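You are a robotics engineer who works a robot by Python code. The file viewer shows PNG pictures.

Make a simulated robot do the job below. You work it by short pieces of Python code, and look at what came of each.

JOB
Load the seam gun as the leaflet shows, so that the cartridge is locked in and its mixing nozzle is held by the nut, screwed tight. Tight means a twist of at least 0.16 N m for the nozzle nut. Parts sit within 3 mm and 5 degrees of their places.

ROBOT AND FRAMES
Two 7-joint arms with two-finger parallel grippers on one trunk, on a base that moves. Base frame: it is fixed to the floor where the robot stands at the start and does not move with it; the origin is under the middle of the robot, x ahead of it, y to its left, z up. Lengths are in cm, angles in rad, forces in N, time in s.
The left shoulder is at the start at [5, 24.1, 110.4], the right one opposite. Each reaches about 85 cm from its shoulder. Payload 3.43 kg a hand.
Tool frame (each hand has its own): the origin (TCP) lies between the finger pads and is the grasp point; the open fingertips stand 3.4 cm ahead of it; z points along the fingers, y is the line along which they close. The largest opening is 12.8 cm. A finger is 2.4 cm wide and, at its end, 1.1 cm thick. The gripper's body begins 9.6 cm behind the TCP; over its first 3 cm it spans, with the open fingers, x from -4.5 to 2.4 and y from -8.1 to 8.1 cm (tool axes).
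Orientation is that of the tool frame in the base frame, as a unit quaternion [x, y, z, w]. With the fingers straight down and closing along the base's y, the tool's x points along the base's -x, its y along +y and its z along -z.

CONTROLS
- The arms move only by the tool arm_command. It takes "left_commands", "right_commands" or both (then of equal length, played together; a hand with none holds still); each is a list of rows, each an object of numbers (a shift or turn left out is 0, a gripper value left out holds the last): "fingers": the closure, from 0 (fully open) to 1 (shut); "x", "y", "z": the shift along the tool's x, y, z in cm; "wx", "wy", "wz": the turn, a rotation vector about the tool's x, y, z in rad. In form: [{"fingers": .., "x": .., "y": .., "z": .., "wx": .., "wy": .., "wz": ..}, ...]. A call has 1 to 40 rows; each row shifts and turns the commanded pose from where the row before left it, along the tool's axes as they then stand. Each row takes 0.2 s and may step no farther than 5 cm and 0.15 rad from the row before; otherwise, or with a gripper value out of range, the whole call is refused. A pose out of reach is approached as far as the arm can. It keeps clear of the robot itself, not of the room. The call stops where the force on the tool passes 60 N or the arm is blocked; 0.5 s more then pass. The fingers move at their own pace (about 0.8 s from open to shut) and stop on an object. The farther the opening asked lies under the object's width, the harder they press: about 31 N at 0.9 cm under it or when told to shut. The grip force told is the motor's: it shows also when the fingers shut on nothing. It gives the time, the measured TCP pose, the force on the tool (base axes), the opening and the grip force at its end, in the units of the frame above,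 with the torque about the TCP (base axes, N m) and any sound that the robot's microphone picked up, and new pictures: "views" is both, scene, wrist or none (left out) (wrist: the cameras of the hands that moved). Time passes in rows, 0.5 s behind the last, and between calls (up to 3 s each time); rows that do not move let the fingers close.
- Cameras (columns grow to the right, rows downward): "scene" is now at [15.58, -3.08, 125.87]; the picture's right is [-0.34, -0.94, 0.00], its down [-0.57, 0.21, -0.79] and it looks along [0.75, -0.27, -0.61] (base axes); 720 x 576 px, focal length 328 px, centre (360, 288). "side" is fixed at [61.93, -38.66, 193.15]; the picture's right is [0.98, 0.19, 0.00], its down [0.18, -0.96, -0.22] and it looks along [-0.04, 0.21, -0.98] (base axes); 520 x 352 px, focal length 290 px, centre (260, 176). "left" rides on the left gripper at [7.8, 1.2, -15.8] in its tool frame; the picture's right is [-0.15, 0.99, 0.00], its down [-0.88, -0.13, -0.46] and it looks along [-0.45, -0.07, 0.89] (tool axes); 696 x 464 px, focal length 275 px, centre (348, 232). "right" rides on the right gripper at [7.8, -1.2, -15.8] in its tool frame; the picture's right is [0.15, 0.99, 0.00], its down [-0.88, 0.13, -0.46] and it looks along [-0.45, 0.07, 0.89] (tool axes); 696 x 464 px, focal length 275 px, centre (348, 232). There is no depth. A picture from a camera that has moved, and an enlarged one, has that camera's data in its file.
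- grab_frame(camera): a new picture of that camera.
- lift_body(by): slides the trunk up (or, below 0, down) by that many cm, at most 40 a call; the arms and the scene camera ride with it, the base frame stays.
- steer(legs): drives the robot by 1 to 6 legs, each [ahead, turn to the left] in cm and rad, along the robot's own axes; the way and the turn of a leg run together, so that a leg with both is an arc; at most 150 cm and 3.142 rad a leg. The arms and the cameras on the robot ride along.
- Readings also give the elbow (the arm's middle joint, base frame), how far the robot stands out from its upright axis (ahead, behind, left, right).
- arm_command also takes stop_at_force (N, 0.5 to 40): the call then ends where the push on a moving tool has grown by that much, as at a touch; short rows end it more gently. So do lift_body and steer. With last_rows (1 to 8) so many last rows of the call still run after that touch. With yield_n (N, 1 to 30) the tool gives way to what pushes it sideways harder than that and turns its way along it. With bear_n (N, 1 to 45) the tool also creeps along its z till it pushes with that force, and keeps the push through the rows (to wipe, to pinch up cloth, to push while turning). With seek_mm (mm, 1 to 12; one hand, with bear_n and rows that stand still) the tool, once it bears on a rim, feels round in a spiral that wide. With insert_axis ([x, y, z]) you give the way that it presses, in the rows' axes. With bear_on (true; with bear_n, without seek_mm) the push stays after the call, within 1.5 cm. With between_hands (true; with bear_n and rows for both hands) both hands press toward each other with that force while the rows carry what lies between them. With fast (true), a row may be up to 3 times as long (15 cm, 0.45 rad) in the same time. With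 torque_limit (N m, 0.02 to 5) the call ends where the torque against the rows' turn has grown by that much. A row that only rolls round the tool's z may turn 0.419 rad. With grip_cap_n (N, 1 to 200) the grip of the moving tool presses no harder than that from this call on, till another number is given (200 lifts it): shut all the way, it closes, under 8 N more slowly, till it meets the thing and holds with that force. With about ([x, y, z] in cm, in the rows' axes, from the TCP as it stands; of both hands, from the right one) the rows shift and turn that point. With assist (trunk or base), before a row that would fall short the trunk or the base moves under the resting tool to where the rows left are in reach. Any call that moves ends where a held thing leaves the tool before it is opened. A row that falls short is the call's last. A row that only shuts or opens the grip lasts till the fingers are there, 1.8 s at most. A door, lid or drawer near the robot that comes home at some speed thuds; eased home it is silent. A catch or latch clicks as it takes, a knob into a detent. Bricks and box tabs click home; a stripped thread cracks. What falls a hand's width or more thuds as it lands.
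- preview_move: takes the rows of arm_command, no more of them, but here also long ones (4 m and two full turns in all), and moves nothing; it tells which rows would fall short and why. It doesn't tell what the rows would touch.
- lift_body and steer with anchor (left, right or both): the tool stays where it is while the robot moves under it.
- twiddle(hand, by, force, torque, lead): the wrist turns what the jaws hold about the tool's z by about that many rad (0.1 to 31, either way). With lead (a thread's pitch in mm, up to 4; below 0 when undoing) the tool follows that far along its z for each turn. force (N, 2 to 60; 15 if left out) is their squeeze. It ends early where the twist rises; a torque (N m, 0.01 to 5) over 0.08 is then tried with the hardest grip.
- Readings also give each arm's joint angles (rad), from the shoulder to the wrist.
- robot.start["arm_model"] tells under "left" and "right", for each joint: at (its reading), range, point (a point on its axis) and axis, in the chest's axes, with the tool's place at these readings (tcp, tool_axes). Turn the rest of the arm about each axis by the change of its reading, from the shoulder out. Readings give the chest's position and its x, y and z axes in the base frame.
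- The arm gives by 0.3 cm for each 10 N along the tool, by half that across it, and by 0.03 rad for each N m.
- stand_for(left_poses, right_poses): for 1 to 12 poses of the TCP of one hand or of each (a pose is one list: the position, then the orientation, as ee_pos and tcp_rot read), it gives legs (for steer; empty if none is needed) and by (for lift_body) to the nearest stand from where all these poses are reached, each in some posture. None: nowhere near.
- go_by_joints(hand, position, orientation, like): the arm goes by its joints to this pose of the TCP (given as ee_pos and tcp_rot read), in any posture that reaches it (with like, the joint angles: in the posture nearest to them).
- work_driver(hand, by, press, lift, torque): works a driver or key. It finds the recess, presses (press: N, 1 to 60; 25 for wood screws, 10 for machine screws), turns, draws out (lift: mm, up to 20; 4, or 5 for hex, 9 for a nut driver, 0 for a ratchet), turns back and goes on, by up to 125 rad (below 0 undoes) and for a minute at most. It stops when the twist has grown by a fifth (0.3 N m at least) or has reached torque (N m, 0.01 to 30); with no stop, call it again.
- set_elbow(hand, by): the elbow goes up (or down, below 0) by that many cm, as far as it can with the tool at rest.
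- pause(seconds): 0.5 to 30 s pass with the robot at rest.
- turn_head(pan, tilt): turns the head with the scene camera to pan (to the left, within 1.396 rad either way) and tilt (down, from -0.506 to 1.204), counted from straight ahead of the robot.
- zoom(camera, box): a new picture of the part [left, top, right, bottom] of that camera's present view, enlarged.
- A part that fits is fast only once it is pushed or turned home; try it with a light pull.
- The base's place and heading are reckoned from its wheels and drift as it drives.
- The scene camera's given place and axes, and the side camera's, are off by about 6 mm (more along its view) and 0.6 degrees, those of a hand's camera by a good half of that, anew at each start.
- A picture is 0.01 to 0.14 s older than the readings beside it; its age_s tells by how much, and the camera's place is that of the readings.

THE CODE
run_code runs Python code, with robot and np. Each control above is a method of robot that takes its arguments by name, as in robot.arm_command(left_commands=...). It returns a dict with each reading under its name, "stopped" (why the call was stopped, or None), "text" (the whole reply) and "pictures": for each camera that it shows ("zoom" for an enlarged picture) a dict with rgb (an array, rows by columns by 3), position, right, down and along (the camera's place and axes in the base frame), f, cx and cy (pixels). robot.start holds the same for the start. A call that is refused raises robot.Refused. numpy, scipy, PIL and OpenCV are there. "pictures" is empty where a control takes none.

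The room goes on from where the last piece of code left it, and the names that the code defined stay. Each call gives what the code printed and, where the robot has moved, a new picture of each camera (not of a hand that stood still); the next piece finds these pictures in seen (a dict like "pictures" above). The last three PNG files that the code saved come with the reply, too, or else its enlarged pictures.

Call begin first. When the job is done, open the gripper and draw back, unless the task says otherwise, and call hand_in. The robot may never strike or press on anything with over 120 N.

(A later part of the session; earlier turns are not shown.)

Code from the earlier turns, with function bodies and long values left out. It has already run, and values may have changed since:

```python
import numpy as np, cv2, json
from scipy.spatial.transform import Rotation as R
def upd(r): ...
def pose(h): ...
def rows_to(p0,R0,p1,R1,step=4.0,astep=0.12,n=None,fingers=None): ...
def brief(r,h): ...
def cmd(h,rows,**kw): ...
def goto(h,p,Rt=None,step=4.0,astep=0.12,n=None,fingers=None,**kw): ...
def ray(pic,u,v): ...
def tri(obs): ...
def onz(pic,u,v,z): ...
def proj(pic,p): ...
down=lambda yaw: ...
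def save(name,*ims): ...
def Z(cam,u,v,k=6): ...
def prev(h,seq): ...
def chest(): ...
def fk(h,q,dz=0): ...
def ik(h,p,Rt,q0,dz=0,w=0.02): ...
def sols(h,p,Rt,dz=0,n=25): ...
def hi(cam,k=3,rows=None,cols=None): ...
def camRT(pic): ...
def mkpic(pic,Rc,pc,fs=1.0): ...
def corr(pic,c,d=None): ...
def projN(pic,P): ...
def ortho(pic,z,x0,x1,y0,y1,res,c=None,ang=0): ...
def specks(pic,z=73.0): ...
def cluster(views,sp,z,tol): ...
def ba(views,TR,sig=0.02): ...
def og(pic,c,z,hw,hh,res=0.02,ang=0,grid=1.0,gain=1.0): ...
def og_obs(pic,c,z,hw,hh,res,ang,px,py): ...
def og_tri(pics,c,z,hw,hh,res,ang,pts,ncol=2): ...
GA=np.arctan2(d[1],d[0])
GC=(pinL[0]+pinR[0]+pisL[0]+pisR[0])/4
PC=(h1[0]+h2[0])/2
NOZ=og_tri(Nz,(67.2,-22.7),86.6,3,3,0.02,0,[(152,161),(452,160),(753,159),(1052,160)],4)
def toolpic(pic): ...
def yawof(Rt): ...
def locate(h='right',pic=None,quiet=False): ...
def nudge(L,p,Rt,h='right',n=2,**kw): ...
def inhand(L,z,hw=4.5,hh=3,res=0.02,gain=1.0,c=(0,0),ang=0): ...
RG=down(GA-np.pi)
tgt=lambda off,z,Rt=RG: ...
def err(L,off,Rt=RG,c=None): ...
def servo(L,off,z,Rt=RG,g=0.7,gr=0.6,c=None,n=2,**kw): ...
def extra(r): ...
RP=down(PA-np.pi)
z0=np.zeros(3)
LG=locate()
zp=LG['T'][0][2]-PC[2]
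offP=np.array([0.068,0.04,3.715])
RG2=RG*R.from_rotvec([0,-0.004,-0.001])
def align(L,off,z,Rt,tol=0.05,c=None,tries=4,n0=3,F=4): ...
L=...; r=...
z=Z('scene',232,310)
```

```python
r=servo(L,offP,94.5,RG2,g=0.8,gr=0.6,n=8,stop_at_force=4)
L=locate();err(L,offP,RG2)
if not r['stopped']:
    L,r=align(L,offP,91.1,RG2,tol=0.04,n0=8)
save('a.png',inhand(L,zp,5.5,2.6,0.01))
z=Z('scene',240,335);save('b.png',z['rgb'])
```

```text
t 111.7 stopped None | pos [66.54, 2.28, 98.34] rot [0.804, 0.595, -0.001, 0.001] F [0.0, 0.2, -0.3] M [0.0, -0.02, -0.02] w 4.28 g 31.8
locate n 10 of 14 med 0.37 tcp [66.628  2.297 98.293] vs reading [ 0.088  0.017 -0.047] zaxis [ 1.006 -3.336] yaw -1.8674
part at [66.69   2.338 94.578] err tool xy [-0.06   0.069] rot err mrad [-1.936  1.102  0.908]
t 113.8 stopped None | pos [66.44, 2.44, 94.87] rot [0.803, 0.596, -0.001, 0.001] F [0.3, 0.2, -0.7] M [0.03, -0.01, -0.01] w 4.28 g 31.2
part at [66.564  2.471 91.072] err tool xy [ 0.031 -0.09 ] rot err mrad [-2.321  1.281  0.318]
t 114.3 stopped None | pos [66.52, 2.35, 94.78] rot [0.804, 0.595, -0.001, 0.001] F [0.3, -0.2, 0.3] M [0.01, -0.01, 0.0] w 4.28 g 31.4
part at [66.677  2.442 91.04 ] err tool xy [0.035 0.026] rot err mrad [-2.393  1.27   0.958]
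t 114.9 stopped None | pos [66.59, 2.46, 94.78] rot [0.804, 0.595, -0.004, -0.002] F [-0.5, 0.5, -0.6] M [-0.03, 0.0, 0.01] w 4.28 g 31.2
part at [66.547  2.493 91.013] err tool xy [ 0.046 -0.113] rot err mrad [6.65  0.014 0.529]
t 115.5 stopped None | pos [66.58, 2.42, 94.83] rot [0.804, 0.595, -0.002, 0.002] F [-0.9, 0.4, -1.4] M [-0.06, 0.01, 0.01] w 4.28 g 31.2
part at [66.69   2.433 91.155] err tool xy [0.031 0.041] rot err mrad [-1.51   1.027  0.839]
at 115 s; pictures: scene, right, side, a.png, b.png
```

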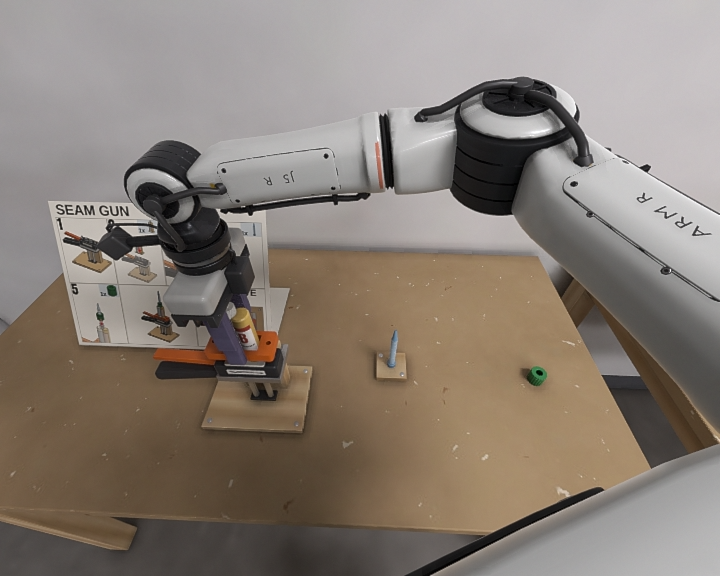

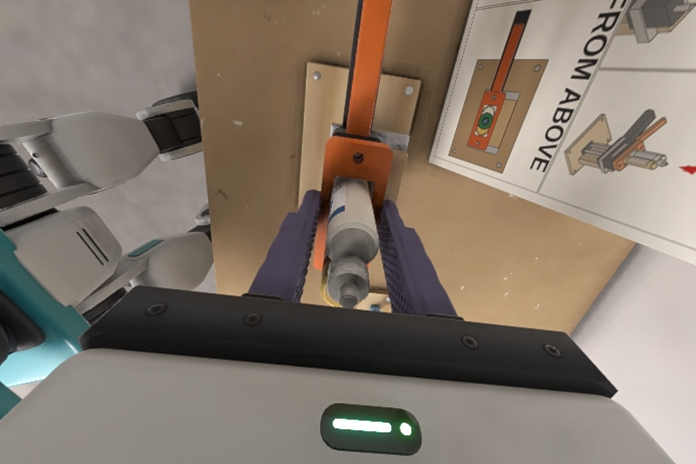

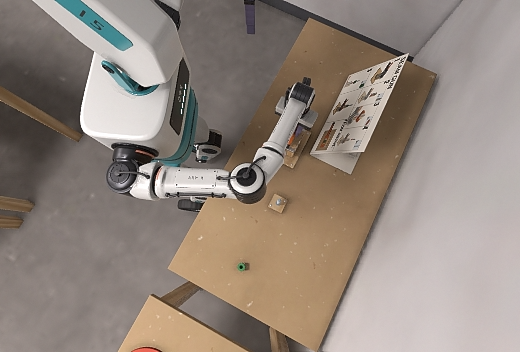

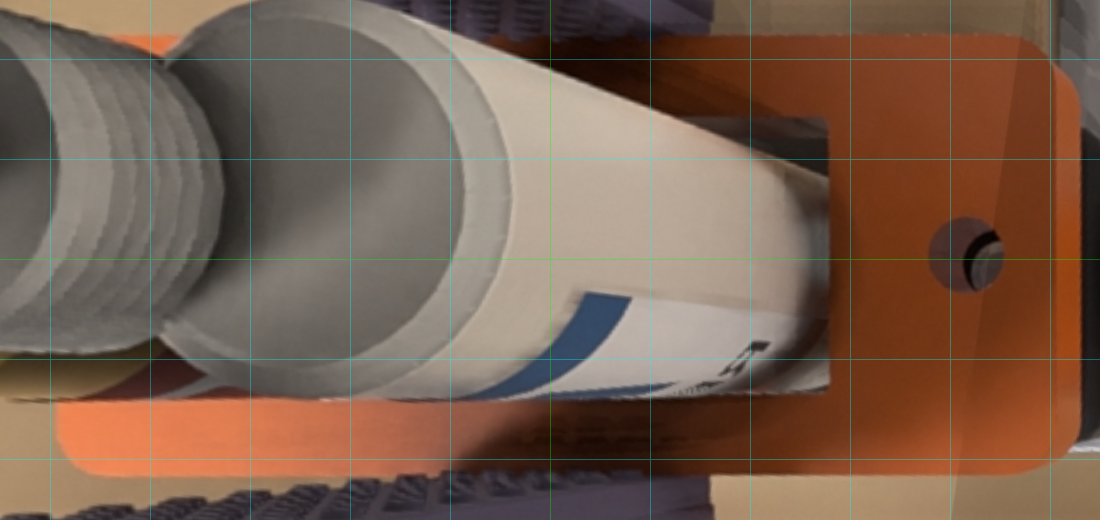

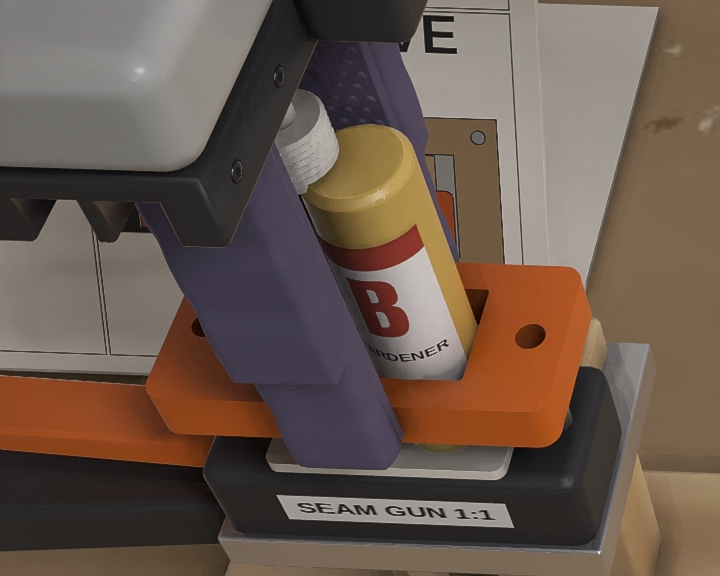

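```python
r=cmd('right',[dict(z=0.12,x=-0.01,y=-0.012)]*2+[dict(z=0.12)]*16,stop_at_force=5);extra(r)
L=locate();err(L,offP,RG2)
save('a.png',inhand(L,zp,5.5,2.6,0.01))
z=Z('scene',240,335);save('b.png',z['rgb'])
```

```text
t 119.6 stopped stopped in row 18 (right hand): the force on the tool changed by as much as was asked; the commanded pose now lies on the row's line, as far along as the tool got | pos [66.49, 2.32, 93.26] rot [0.803, 0.596, -0.001, 0.001] F [1.3, -0.5, 0.9] M [0.05, 0.1, 0.02] w 4.28 g 31.3
heard snap
['heard: snap', "stopped in row 18 (right hand): the force on the tool changed by as much as was asked; the commanded pose now lies on the row's line, as far along as the tool got"]
locate n 7 of 9 med 0.35 tcp [66.55   2.384 93.112] vs reading [ 0.06   0.064 -0.148] zaxis [-1.383 -3.286] yaw -1.8669
part at [66.603  2.426 89.397] err tool xy [-0.002 -0.04 ] rot err mrad [0.364 0.454 0.439]
at 120 s; pictures: scene, right, side, a.png, b.png
```

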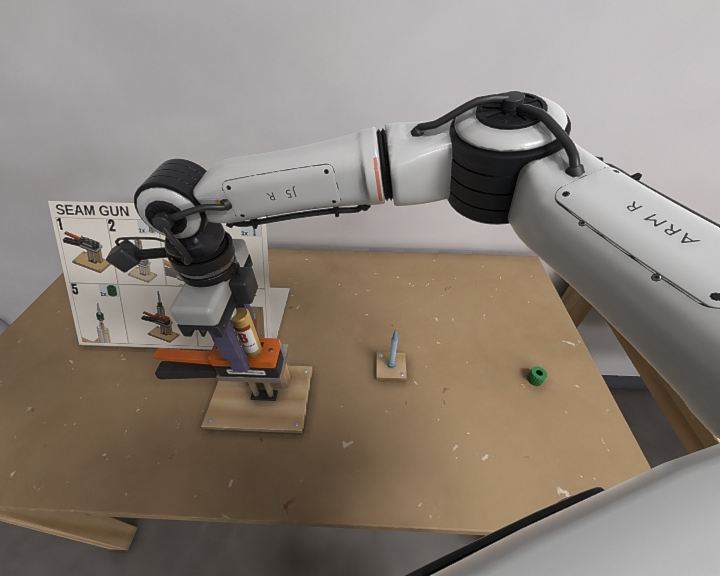

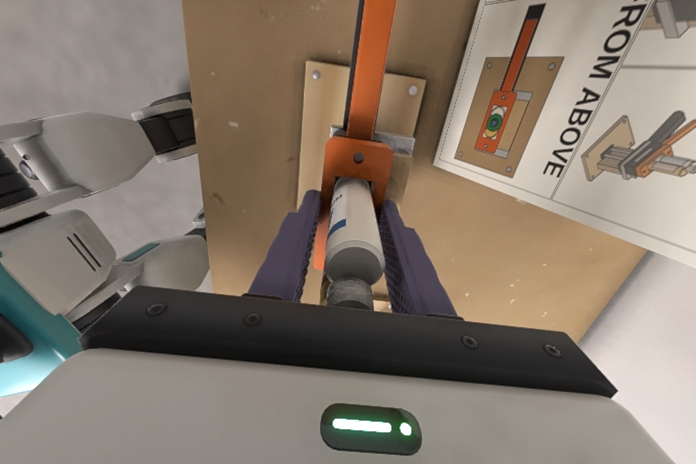

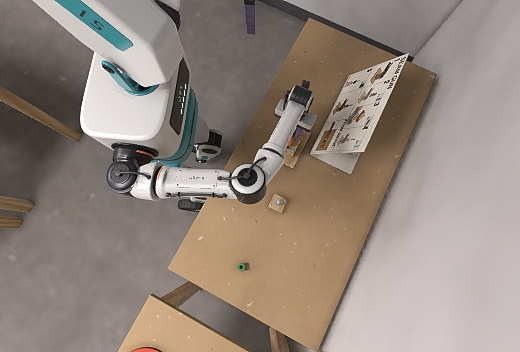

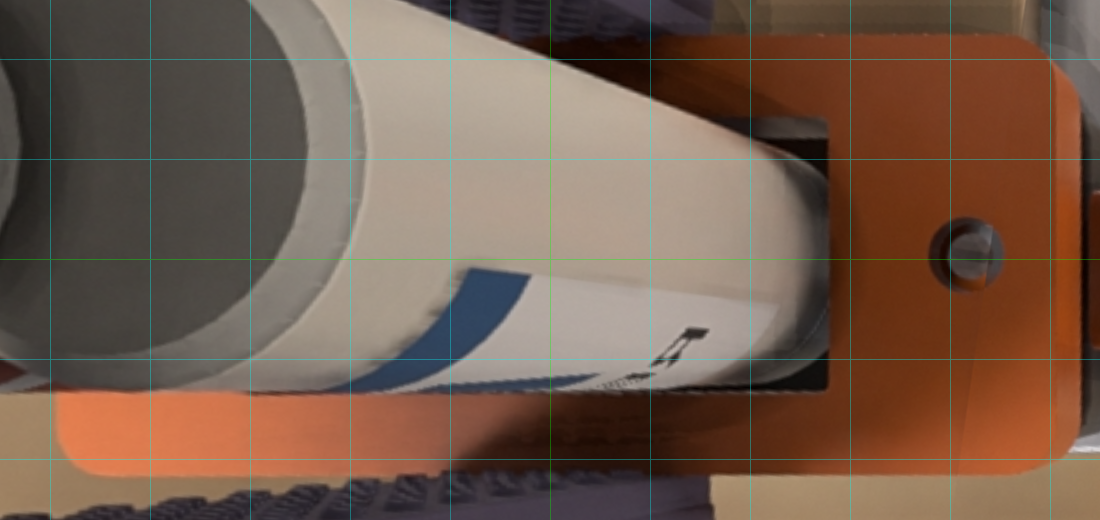

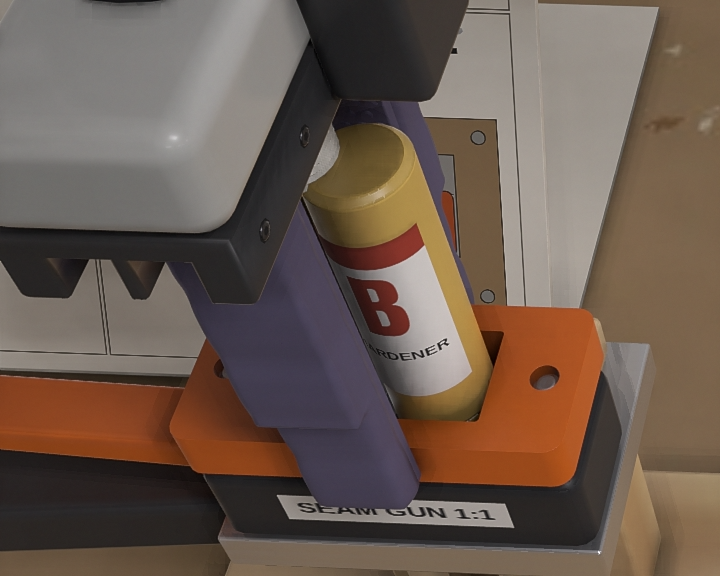

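```python
r=cmd('right',[dict()]*8,bear_n=12);extra(r)
L=locate();err(L,offP,RG2)
r=cmd('right',[dict(z=-0.04)]*10,stop_at_force=3);extra(r)
r=upd(robot.pause(seconds=0.6));brief(r,'right')
L=locate();err(L,offP,RG2)
save('a.png',inhand(L,zp,5.5,2.6,0.01))
```

```text
t 121.4 stopped None | pos [66.49, 2.32, 93.25] rot [0.804, 0.595, -0.001, 0.001] F [0.6, 0.5, 12.1] M [-0.04, 0.09, 0.03] w 4.28 g 31.2
[]
locate n 7 of 13 med 0.43 tcp [66.561  2.379 93.117] vs reading [ 0.071  0.059 -0.133] zaxis [-1.09  -1.999] yaw -1.8673
part at [66.615  2.425 89.402] err tool xy [ 0.001 -0.028] rot err mrad [0.459 1.77  0.797]
t 122.3 stopped stopped in row 2 (right hand): the force on the tool changed by as much as was asked; the commanded pose now lies on the row's line, as far along as the tool got | pos [66.49, 2.32, 93.26] rot [0.803, 0.596, -0.001, 0.001] F [1.2, -0.8, 1.1] M [0.01, 0.04, 0.0] w 4.28 g 30.7
["stopped in row 2 (right hand): the force on the tool changed by as much as was asked; the commanded pose now lies on the row's line, as far along as the tool got"]
t 122.9 stopped None | pos [66.49, 2.32, 93.26] rot [0.803, 0.596, -0.001, 0.001] F [-0.3, -0.6, -0.6] M [0.08, 0.08, 0.01] w 4.28 g 30.3
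locate n 7 of 14 med 0.3 tcp [66.574  2.373 93.11 ] vs reading [ 0.084  0.053 -0.15 ] zaxis [-1.091 -2.756] yaw -1.8673
part at [66.628  2.416 89.395] err tool xy [-0.003 -0.013] rot err mrad [0.239 1.045 0.777]
at 123 s; pictures: scene, side, a.png
```

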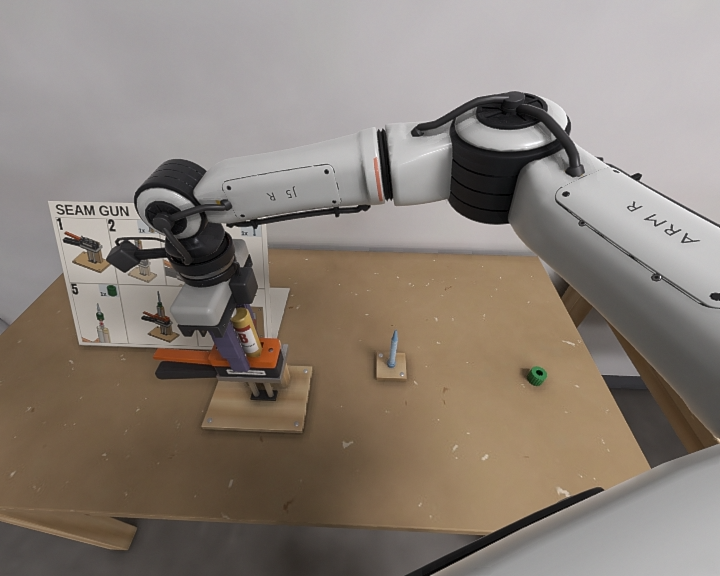

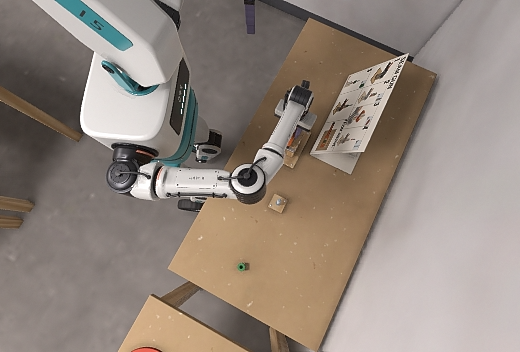

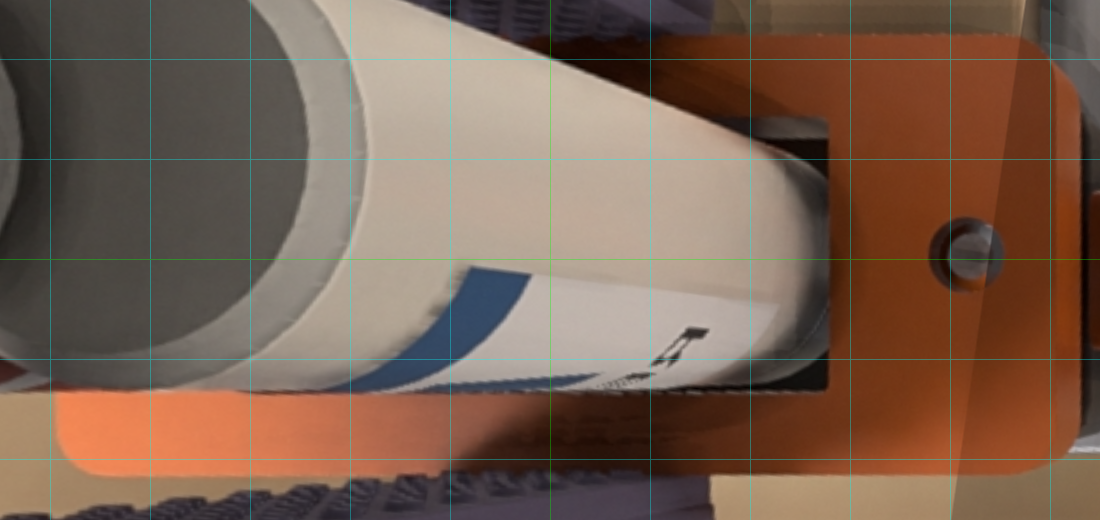

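```python
r=cmd('right',[dict(z=-0.03)]*10,stop_at_force=3);extra(r)
L=locate();err(L,offP,RG2)
```

```text
t 124.1 stopped stopped in row 3 (right hand): the force on the tool changed by as much as was asked; the commanded pose now lies on the row's line, as far along as the tool got | pos [66.49, 2.32, 93.26] rot [0.803, 0.596, -0.001, 0.001] F [2.1, -0.7, 0.1] M [0.0, 0.06, 0.0] w 4.28 g 31.3
["stopped in row 3 (right hand): the force on the tool changed by as much as was asked; the commanded pose now lies on the row's line, as far along as the tool got"]
locate n 7 of 9 med 0.46 tcp [66.55   2.381 93.115] vs reading [ 0.06   0.061 -0.145] zaxis [-0.562 -2.689] yaw -1.867
part at [66.606  2.424 89.4  ] err tool xy [-0.002 -0.037] rot err mrad [-0.248  1.264  0.572]
at 124 s; pictures: scene, side, 422_zoom.png, 423_zoom.png, 424_zoom.png
```

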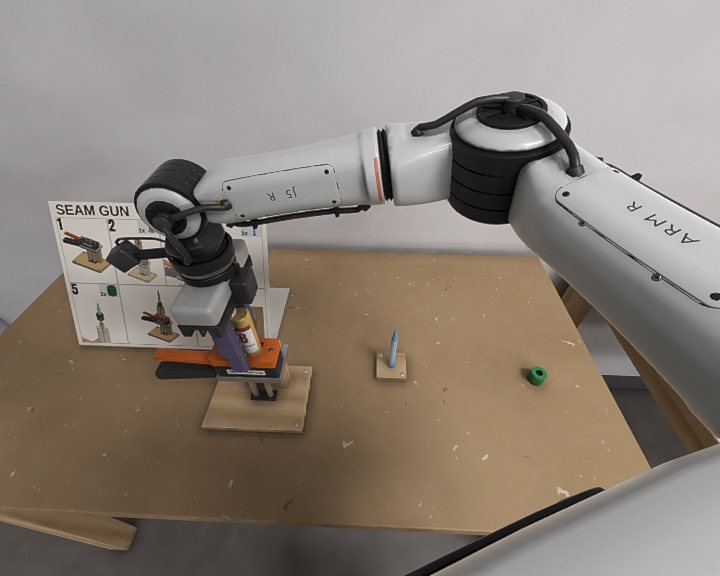

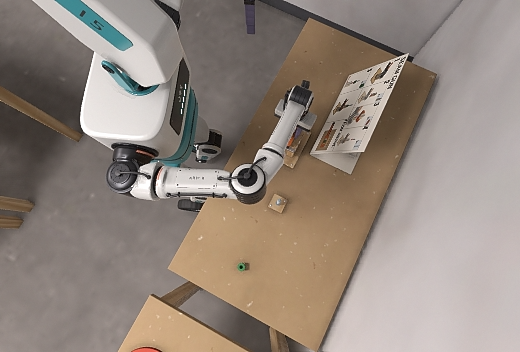

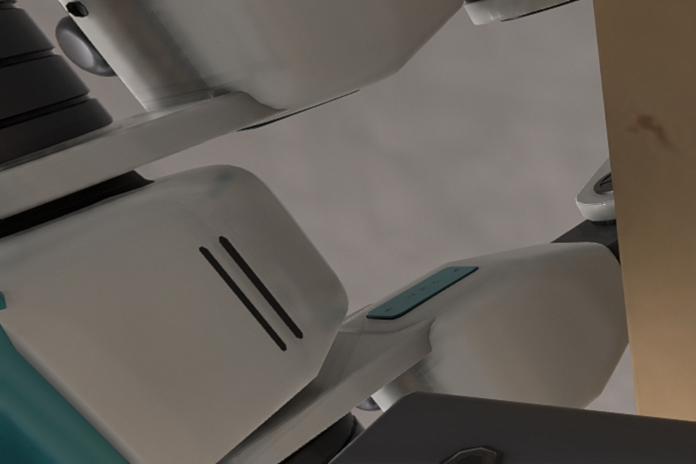

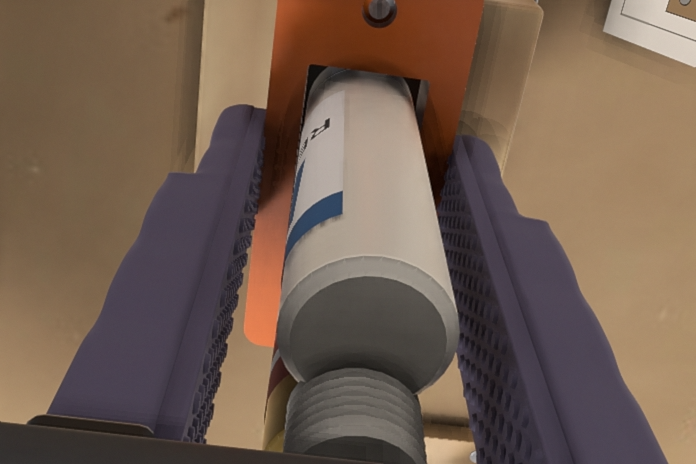

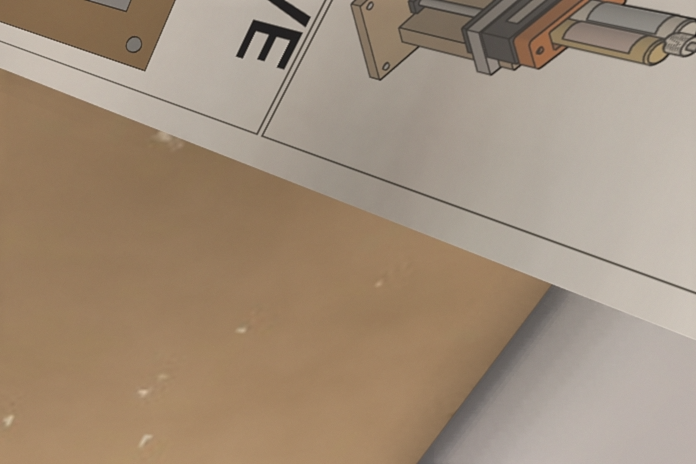

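```python
cmd('right',[dict(fingers=0.45)])
r=cmd('right',[dict(z=-2.5)]*6+[dict(fingers=0.0)])
W=[locate()]
goto('right',[65,1,108.5],down(-0.6));W.append(locate())
goto('right',[64,-3,108.5],down(-2.7));W.append(locate())
ims=[og(w,GC,101.68,2.5,2,0.0125,ang=GA) for w in W]
ims2=[og(w,GC,91.0,6,3,0.03,ang=GA) for w in W]
save('a.png',np.vstack([np.hstack(ims),np.hstack(ims2)]))
z=Z('scene',240,332);save('b.png',z['rgb'])
```

```text
t 124.8 stopped None | pos [66.46, 2.36, 93.19] rot [0.803, 0.596, -0.001, 0.001] F [0.2, 0.4, 1.2] M [0.03, -0.02, 0.02] w 7.1 g 0.1
t 126.9 stopped None | pos [66.59, 2.36, 107.98] rot [0.803, 0.596, -0.004, 0.003] F [0.8, 0.3, -0.9] M [0.0, -0.03, 0.05] w 12.78 g 0.0
locate n 18 of 23 med 0.4 tcp [ 66.649   2.459 108.046] vs reading [0.059 0.099 0.066] zaxis [-2.185 -6.725] yaw -1.8665
t 129.6 stopped None | pos [65.01, 0.9, 108.73] rot [0.295, 0.955, 0.001, 0.0] F [-0.8, 0.3, 0.7] M [0.01, 0.0, 0.0] w 12.78 g 0.0
locate n 38 of 46 med 0.26 tcp [ 65.059   0.922 108.669] vs reading [ 0.049  0.022 -0.061] zaxis [1.279 1.419] yaw -0.6003
t 133.6 stopped None | pos [63.85, -3.02, 108.64] rot [0.976, 0.218, 0.003, -0.001] F [0.1, 0.4, -0.4] M [-0.02, 0.04, 0.0] w 12.78 g 0.0
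locate n 43 of 47 med 0.38 tcp [ 64.019  -2.843 108.558] vs reading [ 0.169  0.177 -0.082] zaxis [4.576 2.394] yaw -2.702
at 134 s; pictures: scene, right, side, a.png, b.png
```

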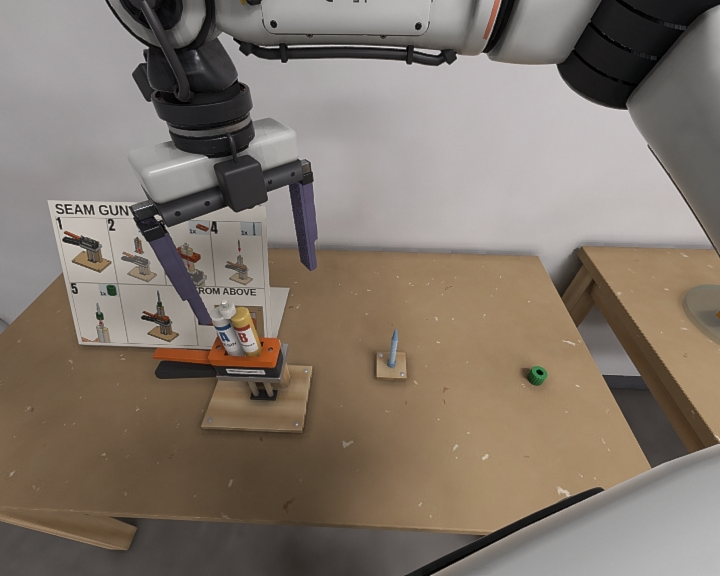

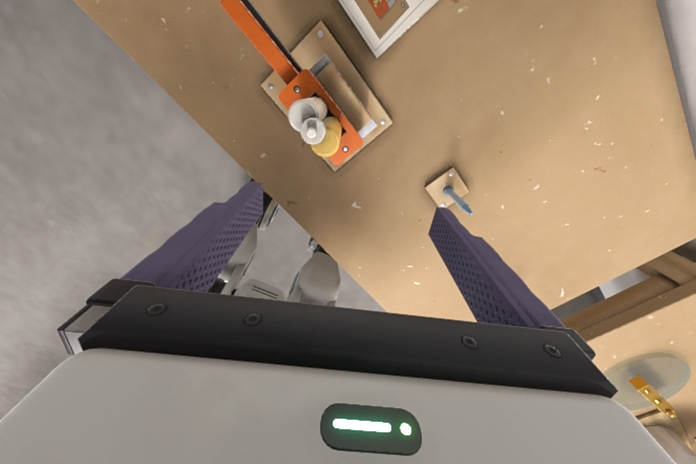

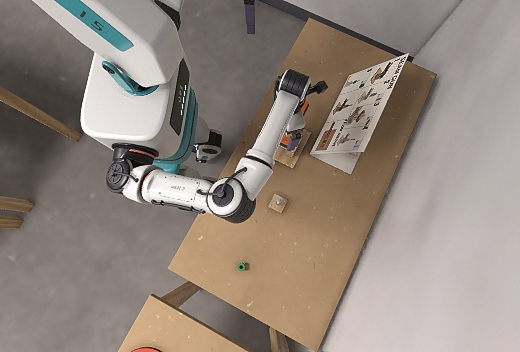

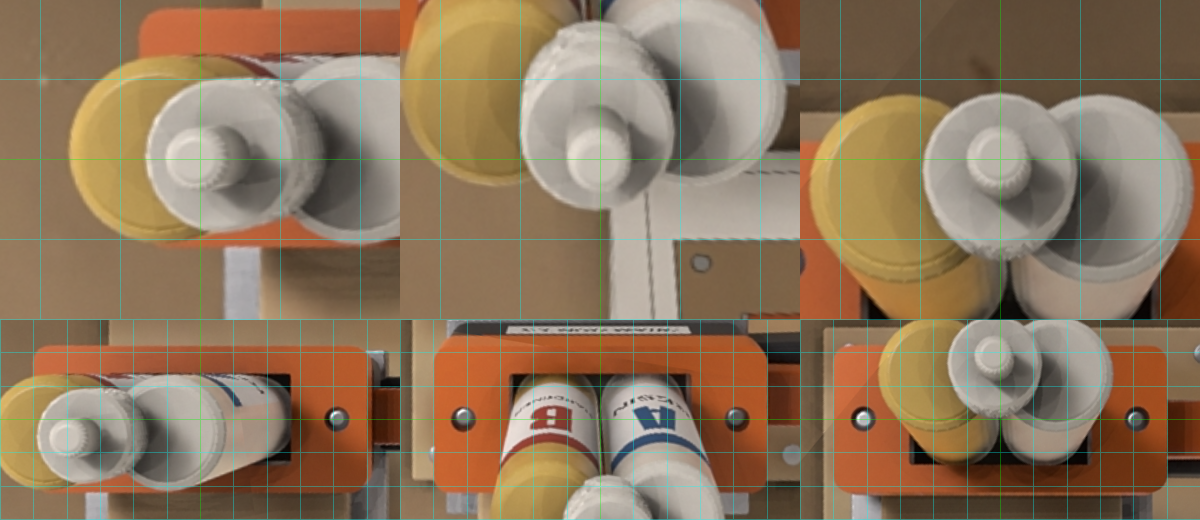

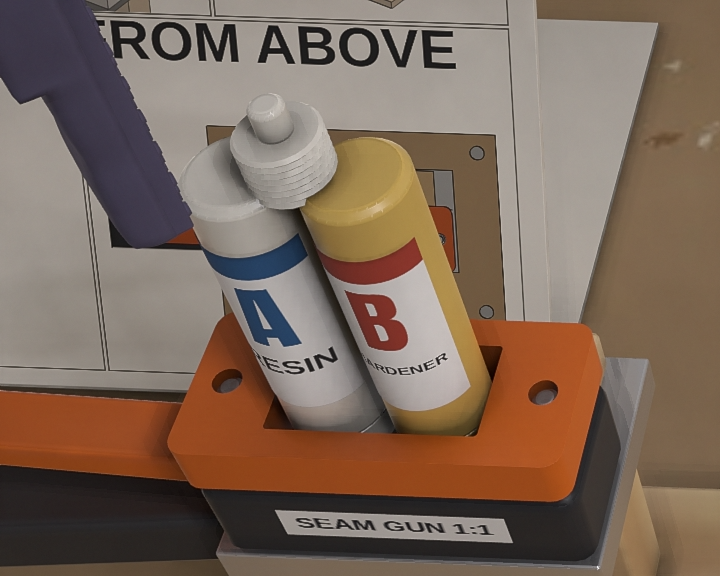

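```python
a=(GC,101.68,2.5,2,0.0125,GA)
SPG=og_tri(W,*a,[(193,160),(598,163),(998,155)],3);print('spigot',SPG)
NK=og_tri(W,*a,[(222,155),(597,135),(999,169)],3);print('neck',NK)
SC=SPG[0].copy()
goto('right',[66,-22,108.5],RG)
NC=NOZ[0].copy()
goto('right',[NC[0],NC[1],92],RG,fingers=0.6)
L=locate();err(L,z0,RG,NC)
save('a.png',og(L,NC,NC[2],3,3,0.015,ang=GA),og(L,NC,76.035,3,3,0.015,ang=GA))
```

```text
spigot (array([ 66.624,   2.394, 101.848]), [0.01, 0.01, 0.01])
neck (array([ 66.631,   2.403, 100.888]), [0.01, 0.01, 0.01])
t 135.5 stopped None | pos [66.23, -22.0, 108.32] rot [0.802, 0.597, -0.002, -0.004] F [0.6, 0.3, 0.6] M [-0.04, 0.01, 0.0] w 12.78 g 0.1
t 137.0 stopped None | pos [66.96, -22.98, 91.97] rot [0.805, 0.593, -0.003, 0.005] F [-0.2, 0.4, 0.3] M [-0.02, 0.0, -0.01] w 5.17 g 0.0
locate n 27 of 30 med 0.25 tcp [ 67.093 -22.946  91.969] vs reading [ 0.133  0.034 -0.001] zaxis [ 1.649 -8.108] yaw -1.8722
part at [ 67.093 -22.946  91.969] err tool xy [-0.071 -0.141] rot err mrad [-3.964 -7.262  4.711]
at 137 s; pictures: scene, right, side, a.png
```

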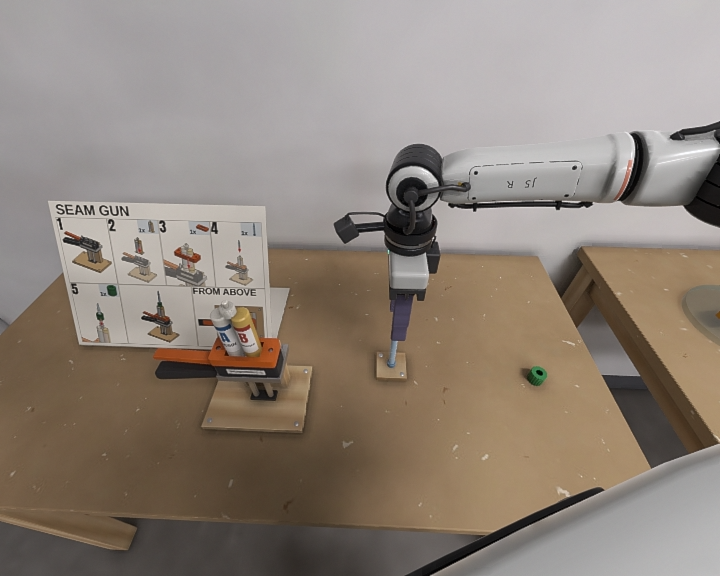

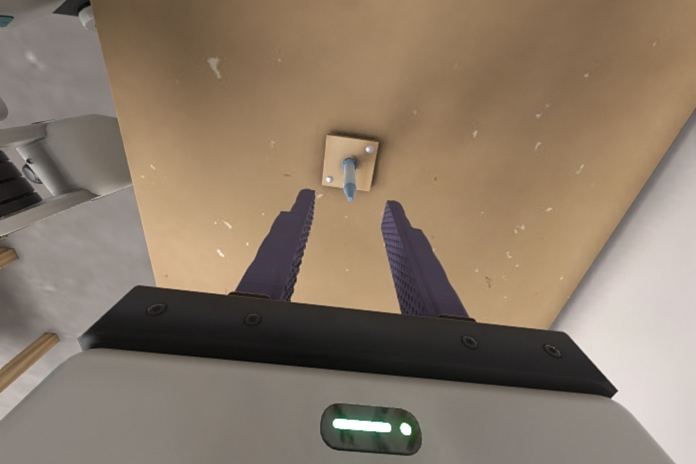

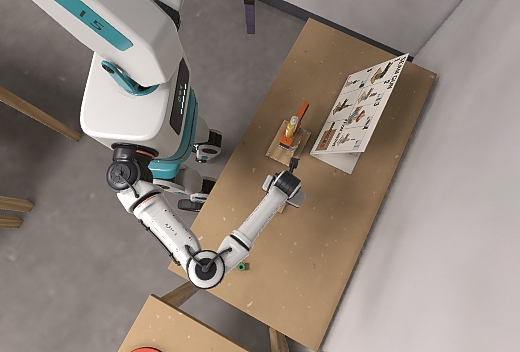

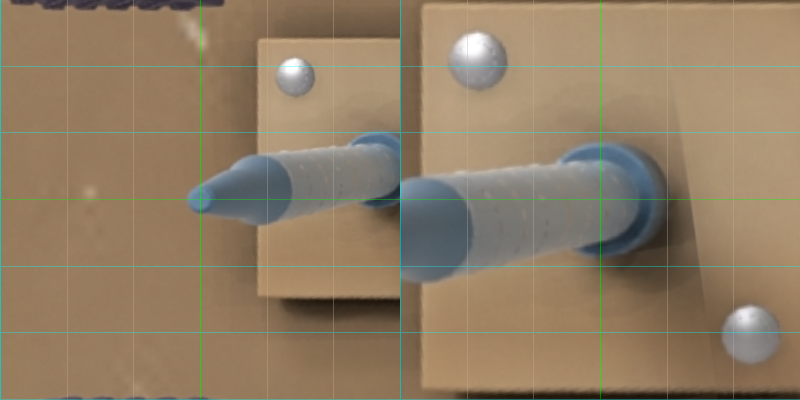

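```python
og0=np.array([0,0.04,0])
servo(L,og0,86,RG,c=NC,g=0.9,gr=0.8,n=3)
L=locate();err(L,og0,RG,NC)
L,r=align(L,og0,81.5,RG,tol=0.05,c=NC,n0=3)
save('a.png',og(L,NC,NC[2],3,3,0.015,ang=GA),og(L,NC,76.035,3,3,0.015,ang=GA))
```

```text
t 138.0 stopped None | pos [67.34, -22.67, 86.05] rot [0.805, 0.593, -0.001, 0.002] F [0.7, -0.5, 0.3] M [0.02, 0.01, 0.0] w 5.17 g 0.1
locate n 24 of 24 med 0.21 tcp [ 67.409 -22.722  85.998] vs reading [ 0.069 -0.052 -0.052] zaxis [ 2.46  -0.946] yaw -1.8722
part at [ 67.447 -22.734  85.998] err tool xy [0.236 0.136] rot err mrad [-2.629 -0.179  4.727]
t 140.2 stopped None | pos [67.18, -22.78, 81.89] rot [0.802, 0.597, -0.001, 0.001] F [0.2, -0.2, 0.4] M [0.0, -0.01, 0.03] w 5.17 g 0.1
part at [ 67.275 -22.771  81.691] err tool xy [ 0.15  -0.018] rot err mrad [-2.733 -0.654 -4.772]
t 140.9 stopped None | pos [67.18, -22.83, 81.52] rot [0.804, 0.594, -0.003, -0.001] F [0.2, 0.2, -0.8] M [0.0, -0.01, 0.02] w 5.17 g 0.1
part at [ 67.265 -22.952  81.511] err tool xy [-0.026  0.026] rot err mrad [ 5.151 -0.737  4.281]
at 141 s; pictures: scene, right, side, a.png
```

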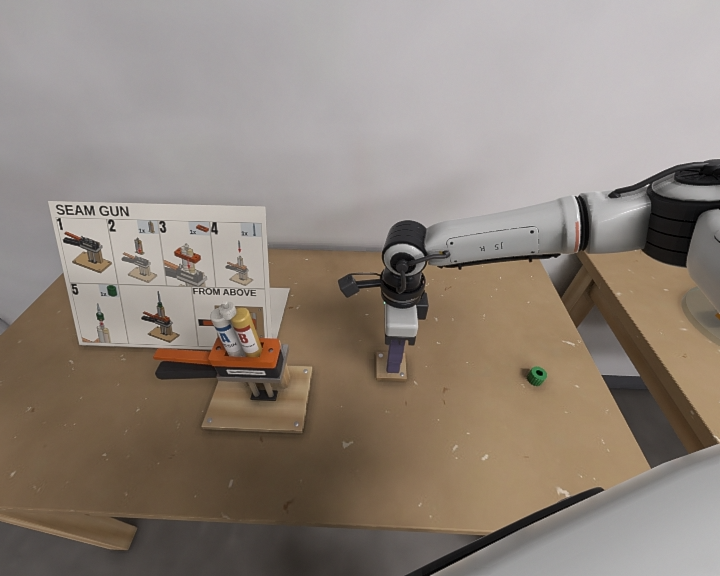

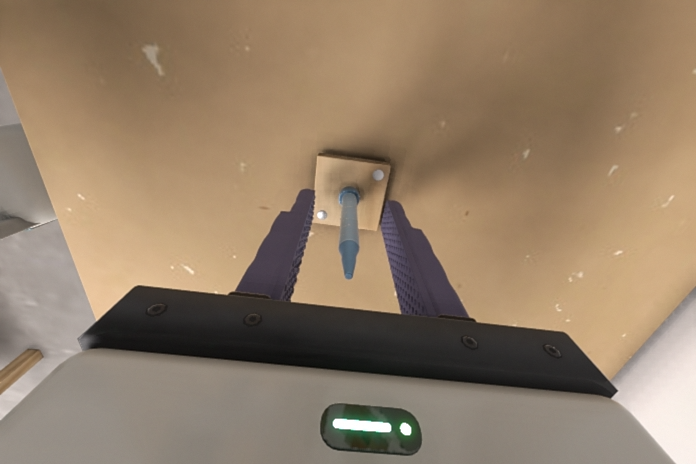

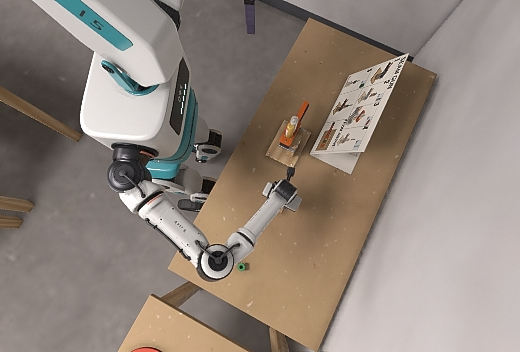

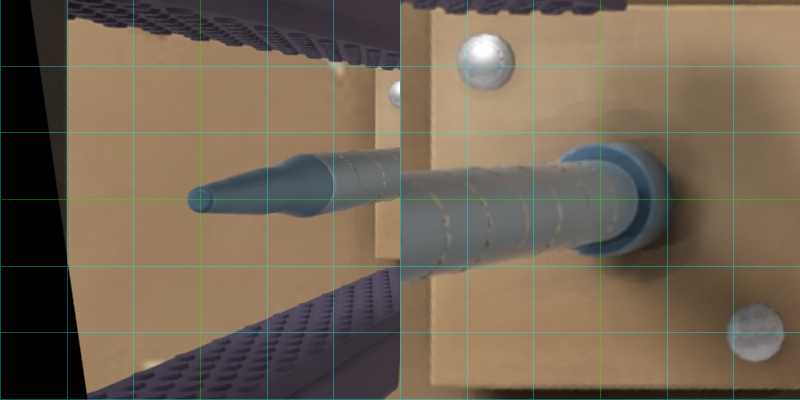

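```python
r=cmd('right',[dict(fingers=1.0)],grip_cap_n=22)
LG=locate()
zc=LG['T'][0][2]-76.035;zt_=LG['T'][0][2]-NC[2];print(zc,zt_)
r=cmd('right',[dict(z=-0.2)]*8+[dict(z=-0.6)]*5,stop_at_force=10);extra(r)
L=locate()
save('a.png',np.vstack([np.hstack([inhand(x,zc,2.5,1.8,0.01),inhand(x,zt_,2.5,1.8,0.01)]) for x in (LG,L)]))
z=Z('scene',393,345);save('b.png',z['rgb'])
```

```text
t 143.5 stopped None | pos [67.15, -22.87, 81.53] rot [0.804, 0.595, -0.002, -0.001] F [0.5, -0.4, -0.4] M [0.0, -0.03, -0.04] w 1.11 g 20.8
locate n 17 of 17 med 0.43 tcp [ 67.195 -22.971  81.523] vs reading [ 0.045 -0.101 -0.007] zaxis [-2.84   0.065] yaw -1.8692
5.487519313020101 -5.052498083391754
t 146.8 stopped None | pos [67.06, -23.21, 86.05] rot [0.804, 0.594, -0.002, -0.001] F [0.7, 0.1, 0.6] M [-0.02, 0.04, -0.02] w 1.1 g 20.9
[]
locate n 25 of 26 med 0.29 tcp [ 67.124 -23.195  85.935] vs reading [ 0.064  0.015 -0.115] zaxis [-2.395 -0.055] yaw -1.869
at 147 s; pictures: scene, right, side, a.png, b.png
```

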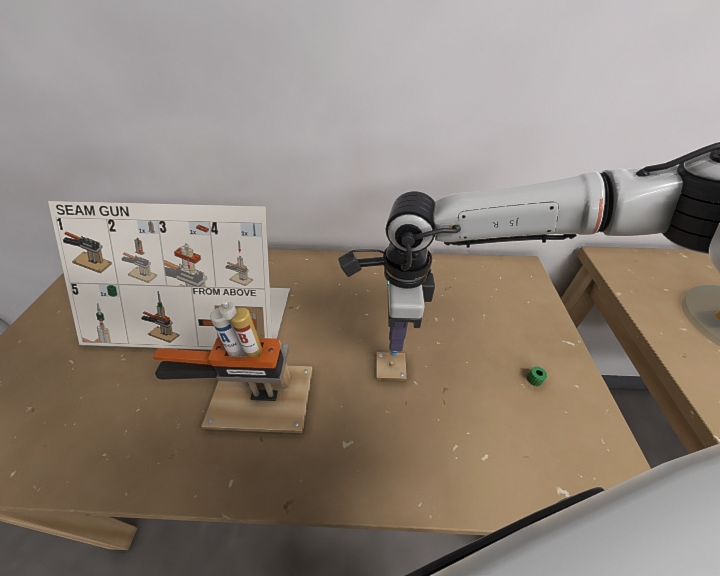

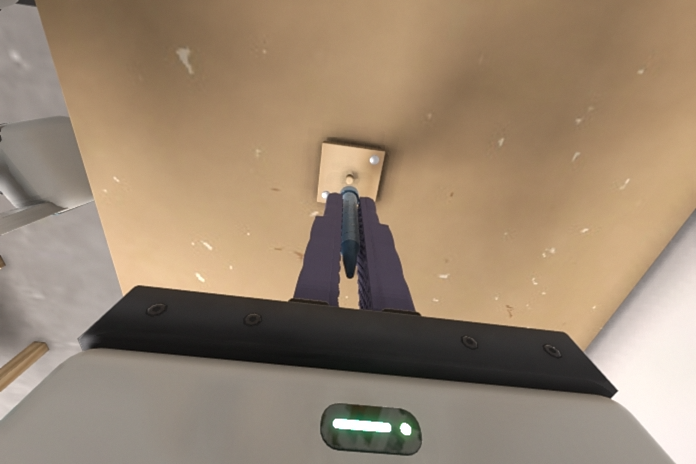

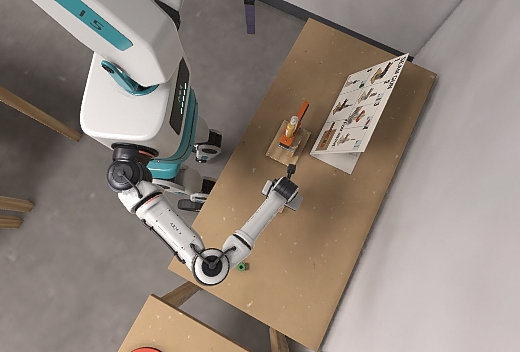

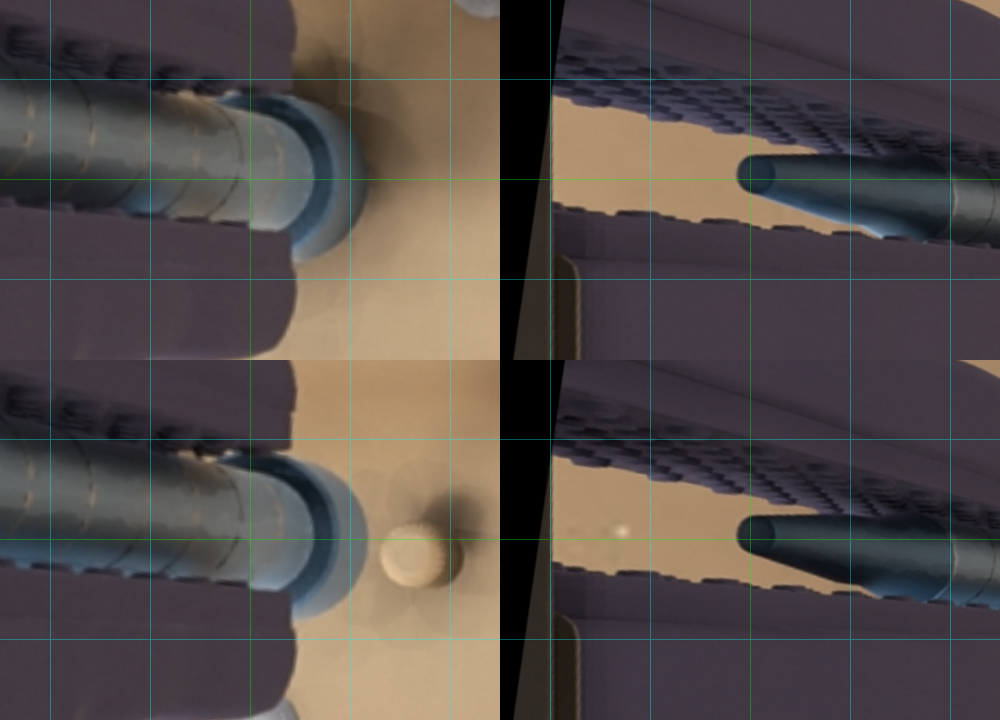

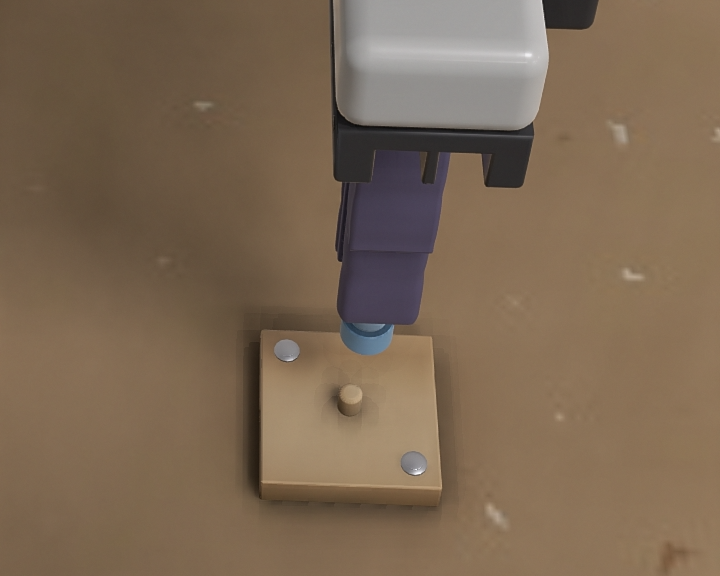

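```python
offN=np.array([0.045,0.045,6.33])
prev('right',[([67,-23,111],RG),([SC[0],SC[1],111],RG),([SC[0],SC[1],118],RG)])
goto('right',[67,-23,111],RG,step=3)
goto('right',tgt(offN,104.5),RG,step=3)
L=locate();err(L,offN,RG,SC)
L,r=align(L,offN,102.25,RG,tol=0.04,c=SC,n0=3,tries=5)
save('a.png',np.hstack([inhand(L,zc,2.5,1.8,0.01),inhand(L,zt_,2.5,1.8,0.01)]))
z=Z('scene',225,300);save('b.png',z['rgb'])
```

```text
every row is in reach
t 149.1 stopped None | pos [66.97, -22.88, 111.01] rot [0.804, 0.595, 0.0, -0.001] F [0.4, -0.2, -0.9] M [0.02, 0.0, 0.02] w 1.1 g 21.4
t 151.4 stopped None | pos [66.46, 2.43, 110.85] rot [0.804, 0.595, 0.001, 0.0] F [-0.7, -0.5, -0.1] M [0.0, -0.03, 0.0] w 1.1 g 20.4
locate n 20 of 23 med 0.42 tcp [ 66.464   2.521 110.815] vs reading [ 0.004  0.091 -0.035] zaxis [ 0.388 -0.49 ] yaw -1.8686
part at [ 66.523   2.548 104.485] err tool xy [ 0.118 -0.142] rot err mrad [-0.515 -0.355  1.134]
t 152.7 stopped None | pos [66.67, 2.36, 108.63] rot [0.804, 0.594, 0.001, -0.001] F [0.2, 0.5, -0.7] M [0.0, 0.02, 0.0] w 1.1 g 20.8
part at [ 66.787   2.369 102.19 ] err tool xy [0.024 0.164] rot err mrad [0.8   2.083 1.706]
t 153.3 stopped None | pos [66.52, 2.28, 108.75] rot [0.804, 0.595, 0.001, 0.0] F [0.1, -0.6, -1.3] M [0.01, -0.01, -0.01] w 1.1 g 20.5
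part at [ 66.627   2.425 102.279] err tool xy [ 0.031 -0.006] rot err mrad [0.005 2.486 1.309]
at 153 s; pictures: scene, right, side, a.png, b.png
```

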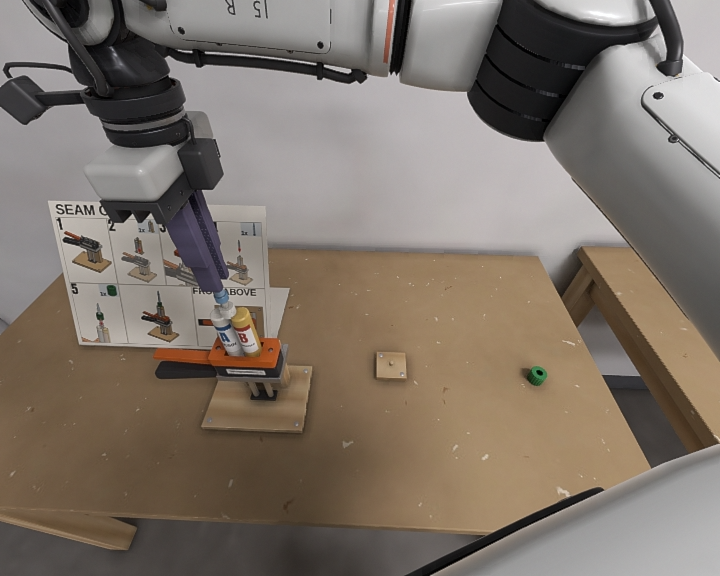

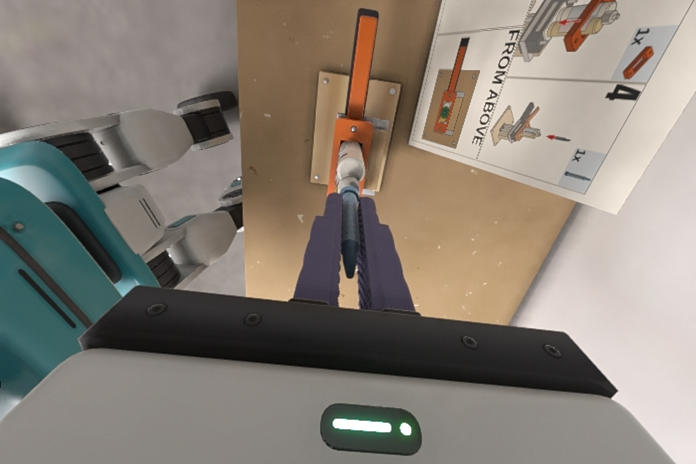

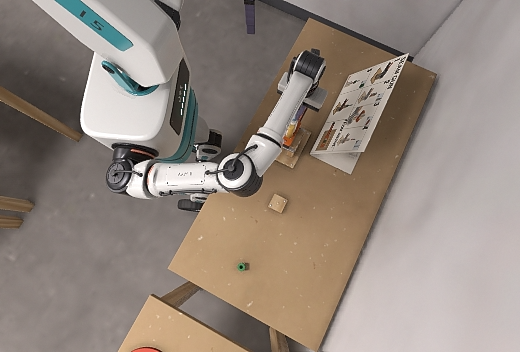

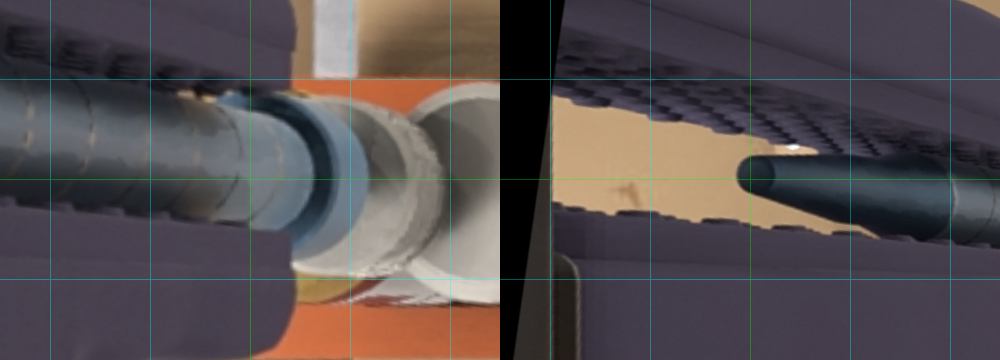

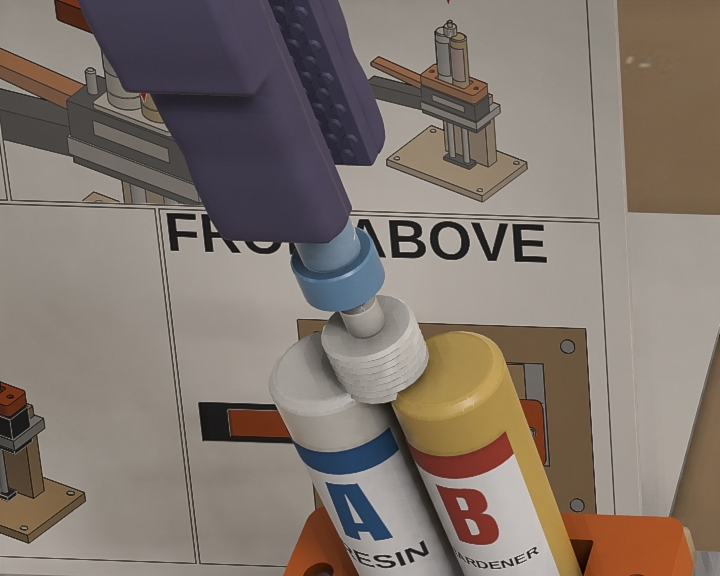

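```python
r=cmd('right',[dict(z=0.1)]*17,stop_at_force=4);extra(r)
L=locate();err(L,offN,RG,SC)
save('a.png',np.hstack([inhand(L,zc,2.5,1.8,0.01),inhand(L,zt_,2.5,1.8,0.01)]))
z=Z('scene',225,300);save('b.png',z['rgb'])
```

```text
t 156.2 stopped stopped in row 12 (right hand): the force on the tool changed by as much as was asked; the commanded pose now lies on the row's line, as far along as the tool got | pos [66.49, 2.35, 107.9] rot [0.804, 0.595, 0.0, -0.001] F [0.1, 0.4, 0.0] M [0.0, -0.01, 0.01] w 1.1 g 20.7
["stopped in row 12 (right hand): the force on the tool changed by as much as was asked; the commanded pose now lies on the row's line, as far along as the tool got"]
locate n 18 of 21 med 0.41 tcp [ 66.587   2.288 107.8  ] vs reading [ 0.097 -0.062 -0.1  ] zaxis [-0.276  1.644] yaw -1.8691
part at [ 66.642   2.328 101.47 ] err tool xy [-0.058  0.036] rot err mrad [0.746 1.491 1.581]
at 156 s; pictures: scene, right, side, a.png, b.png
```

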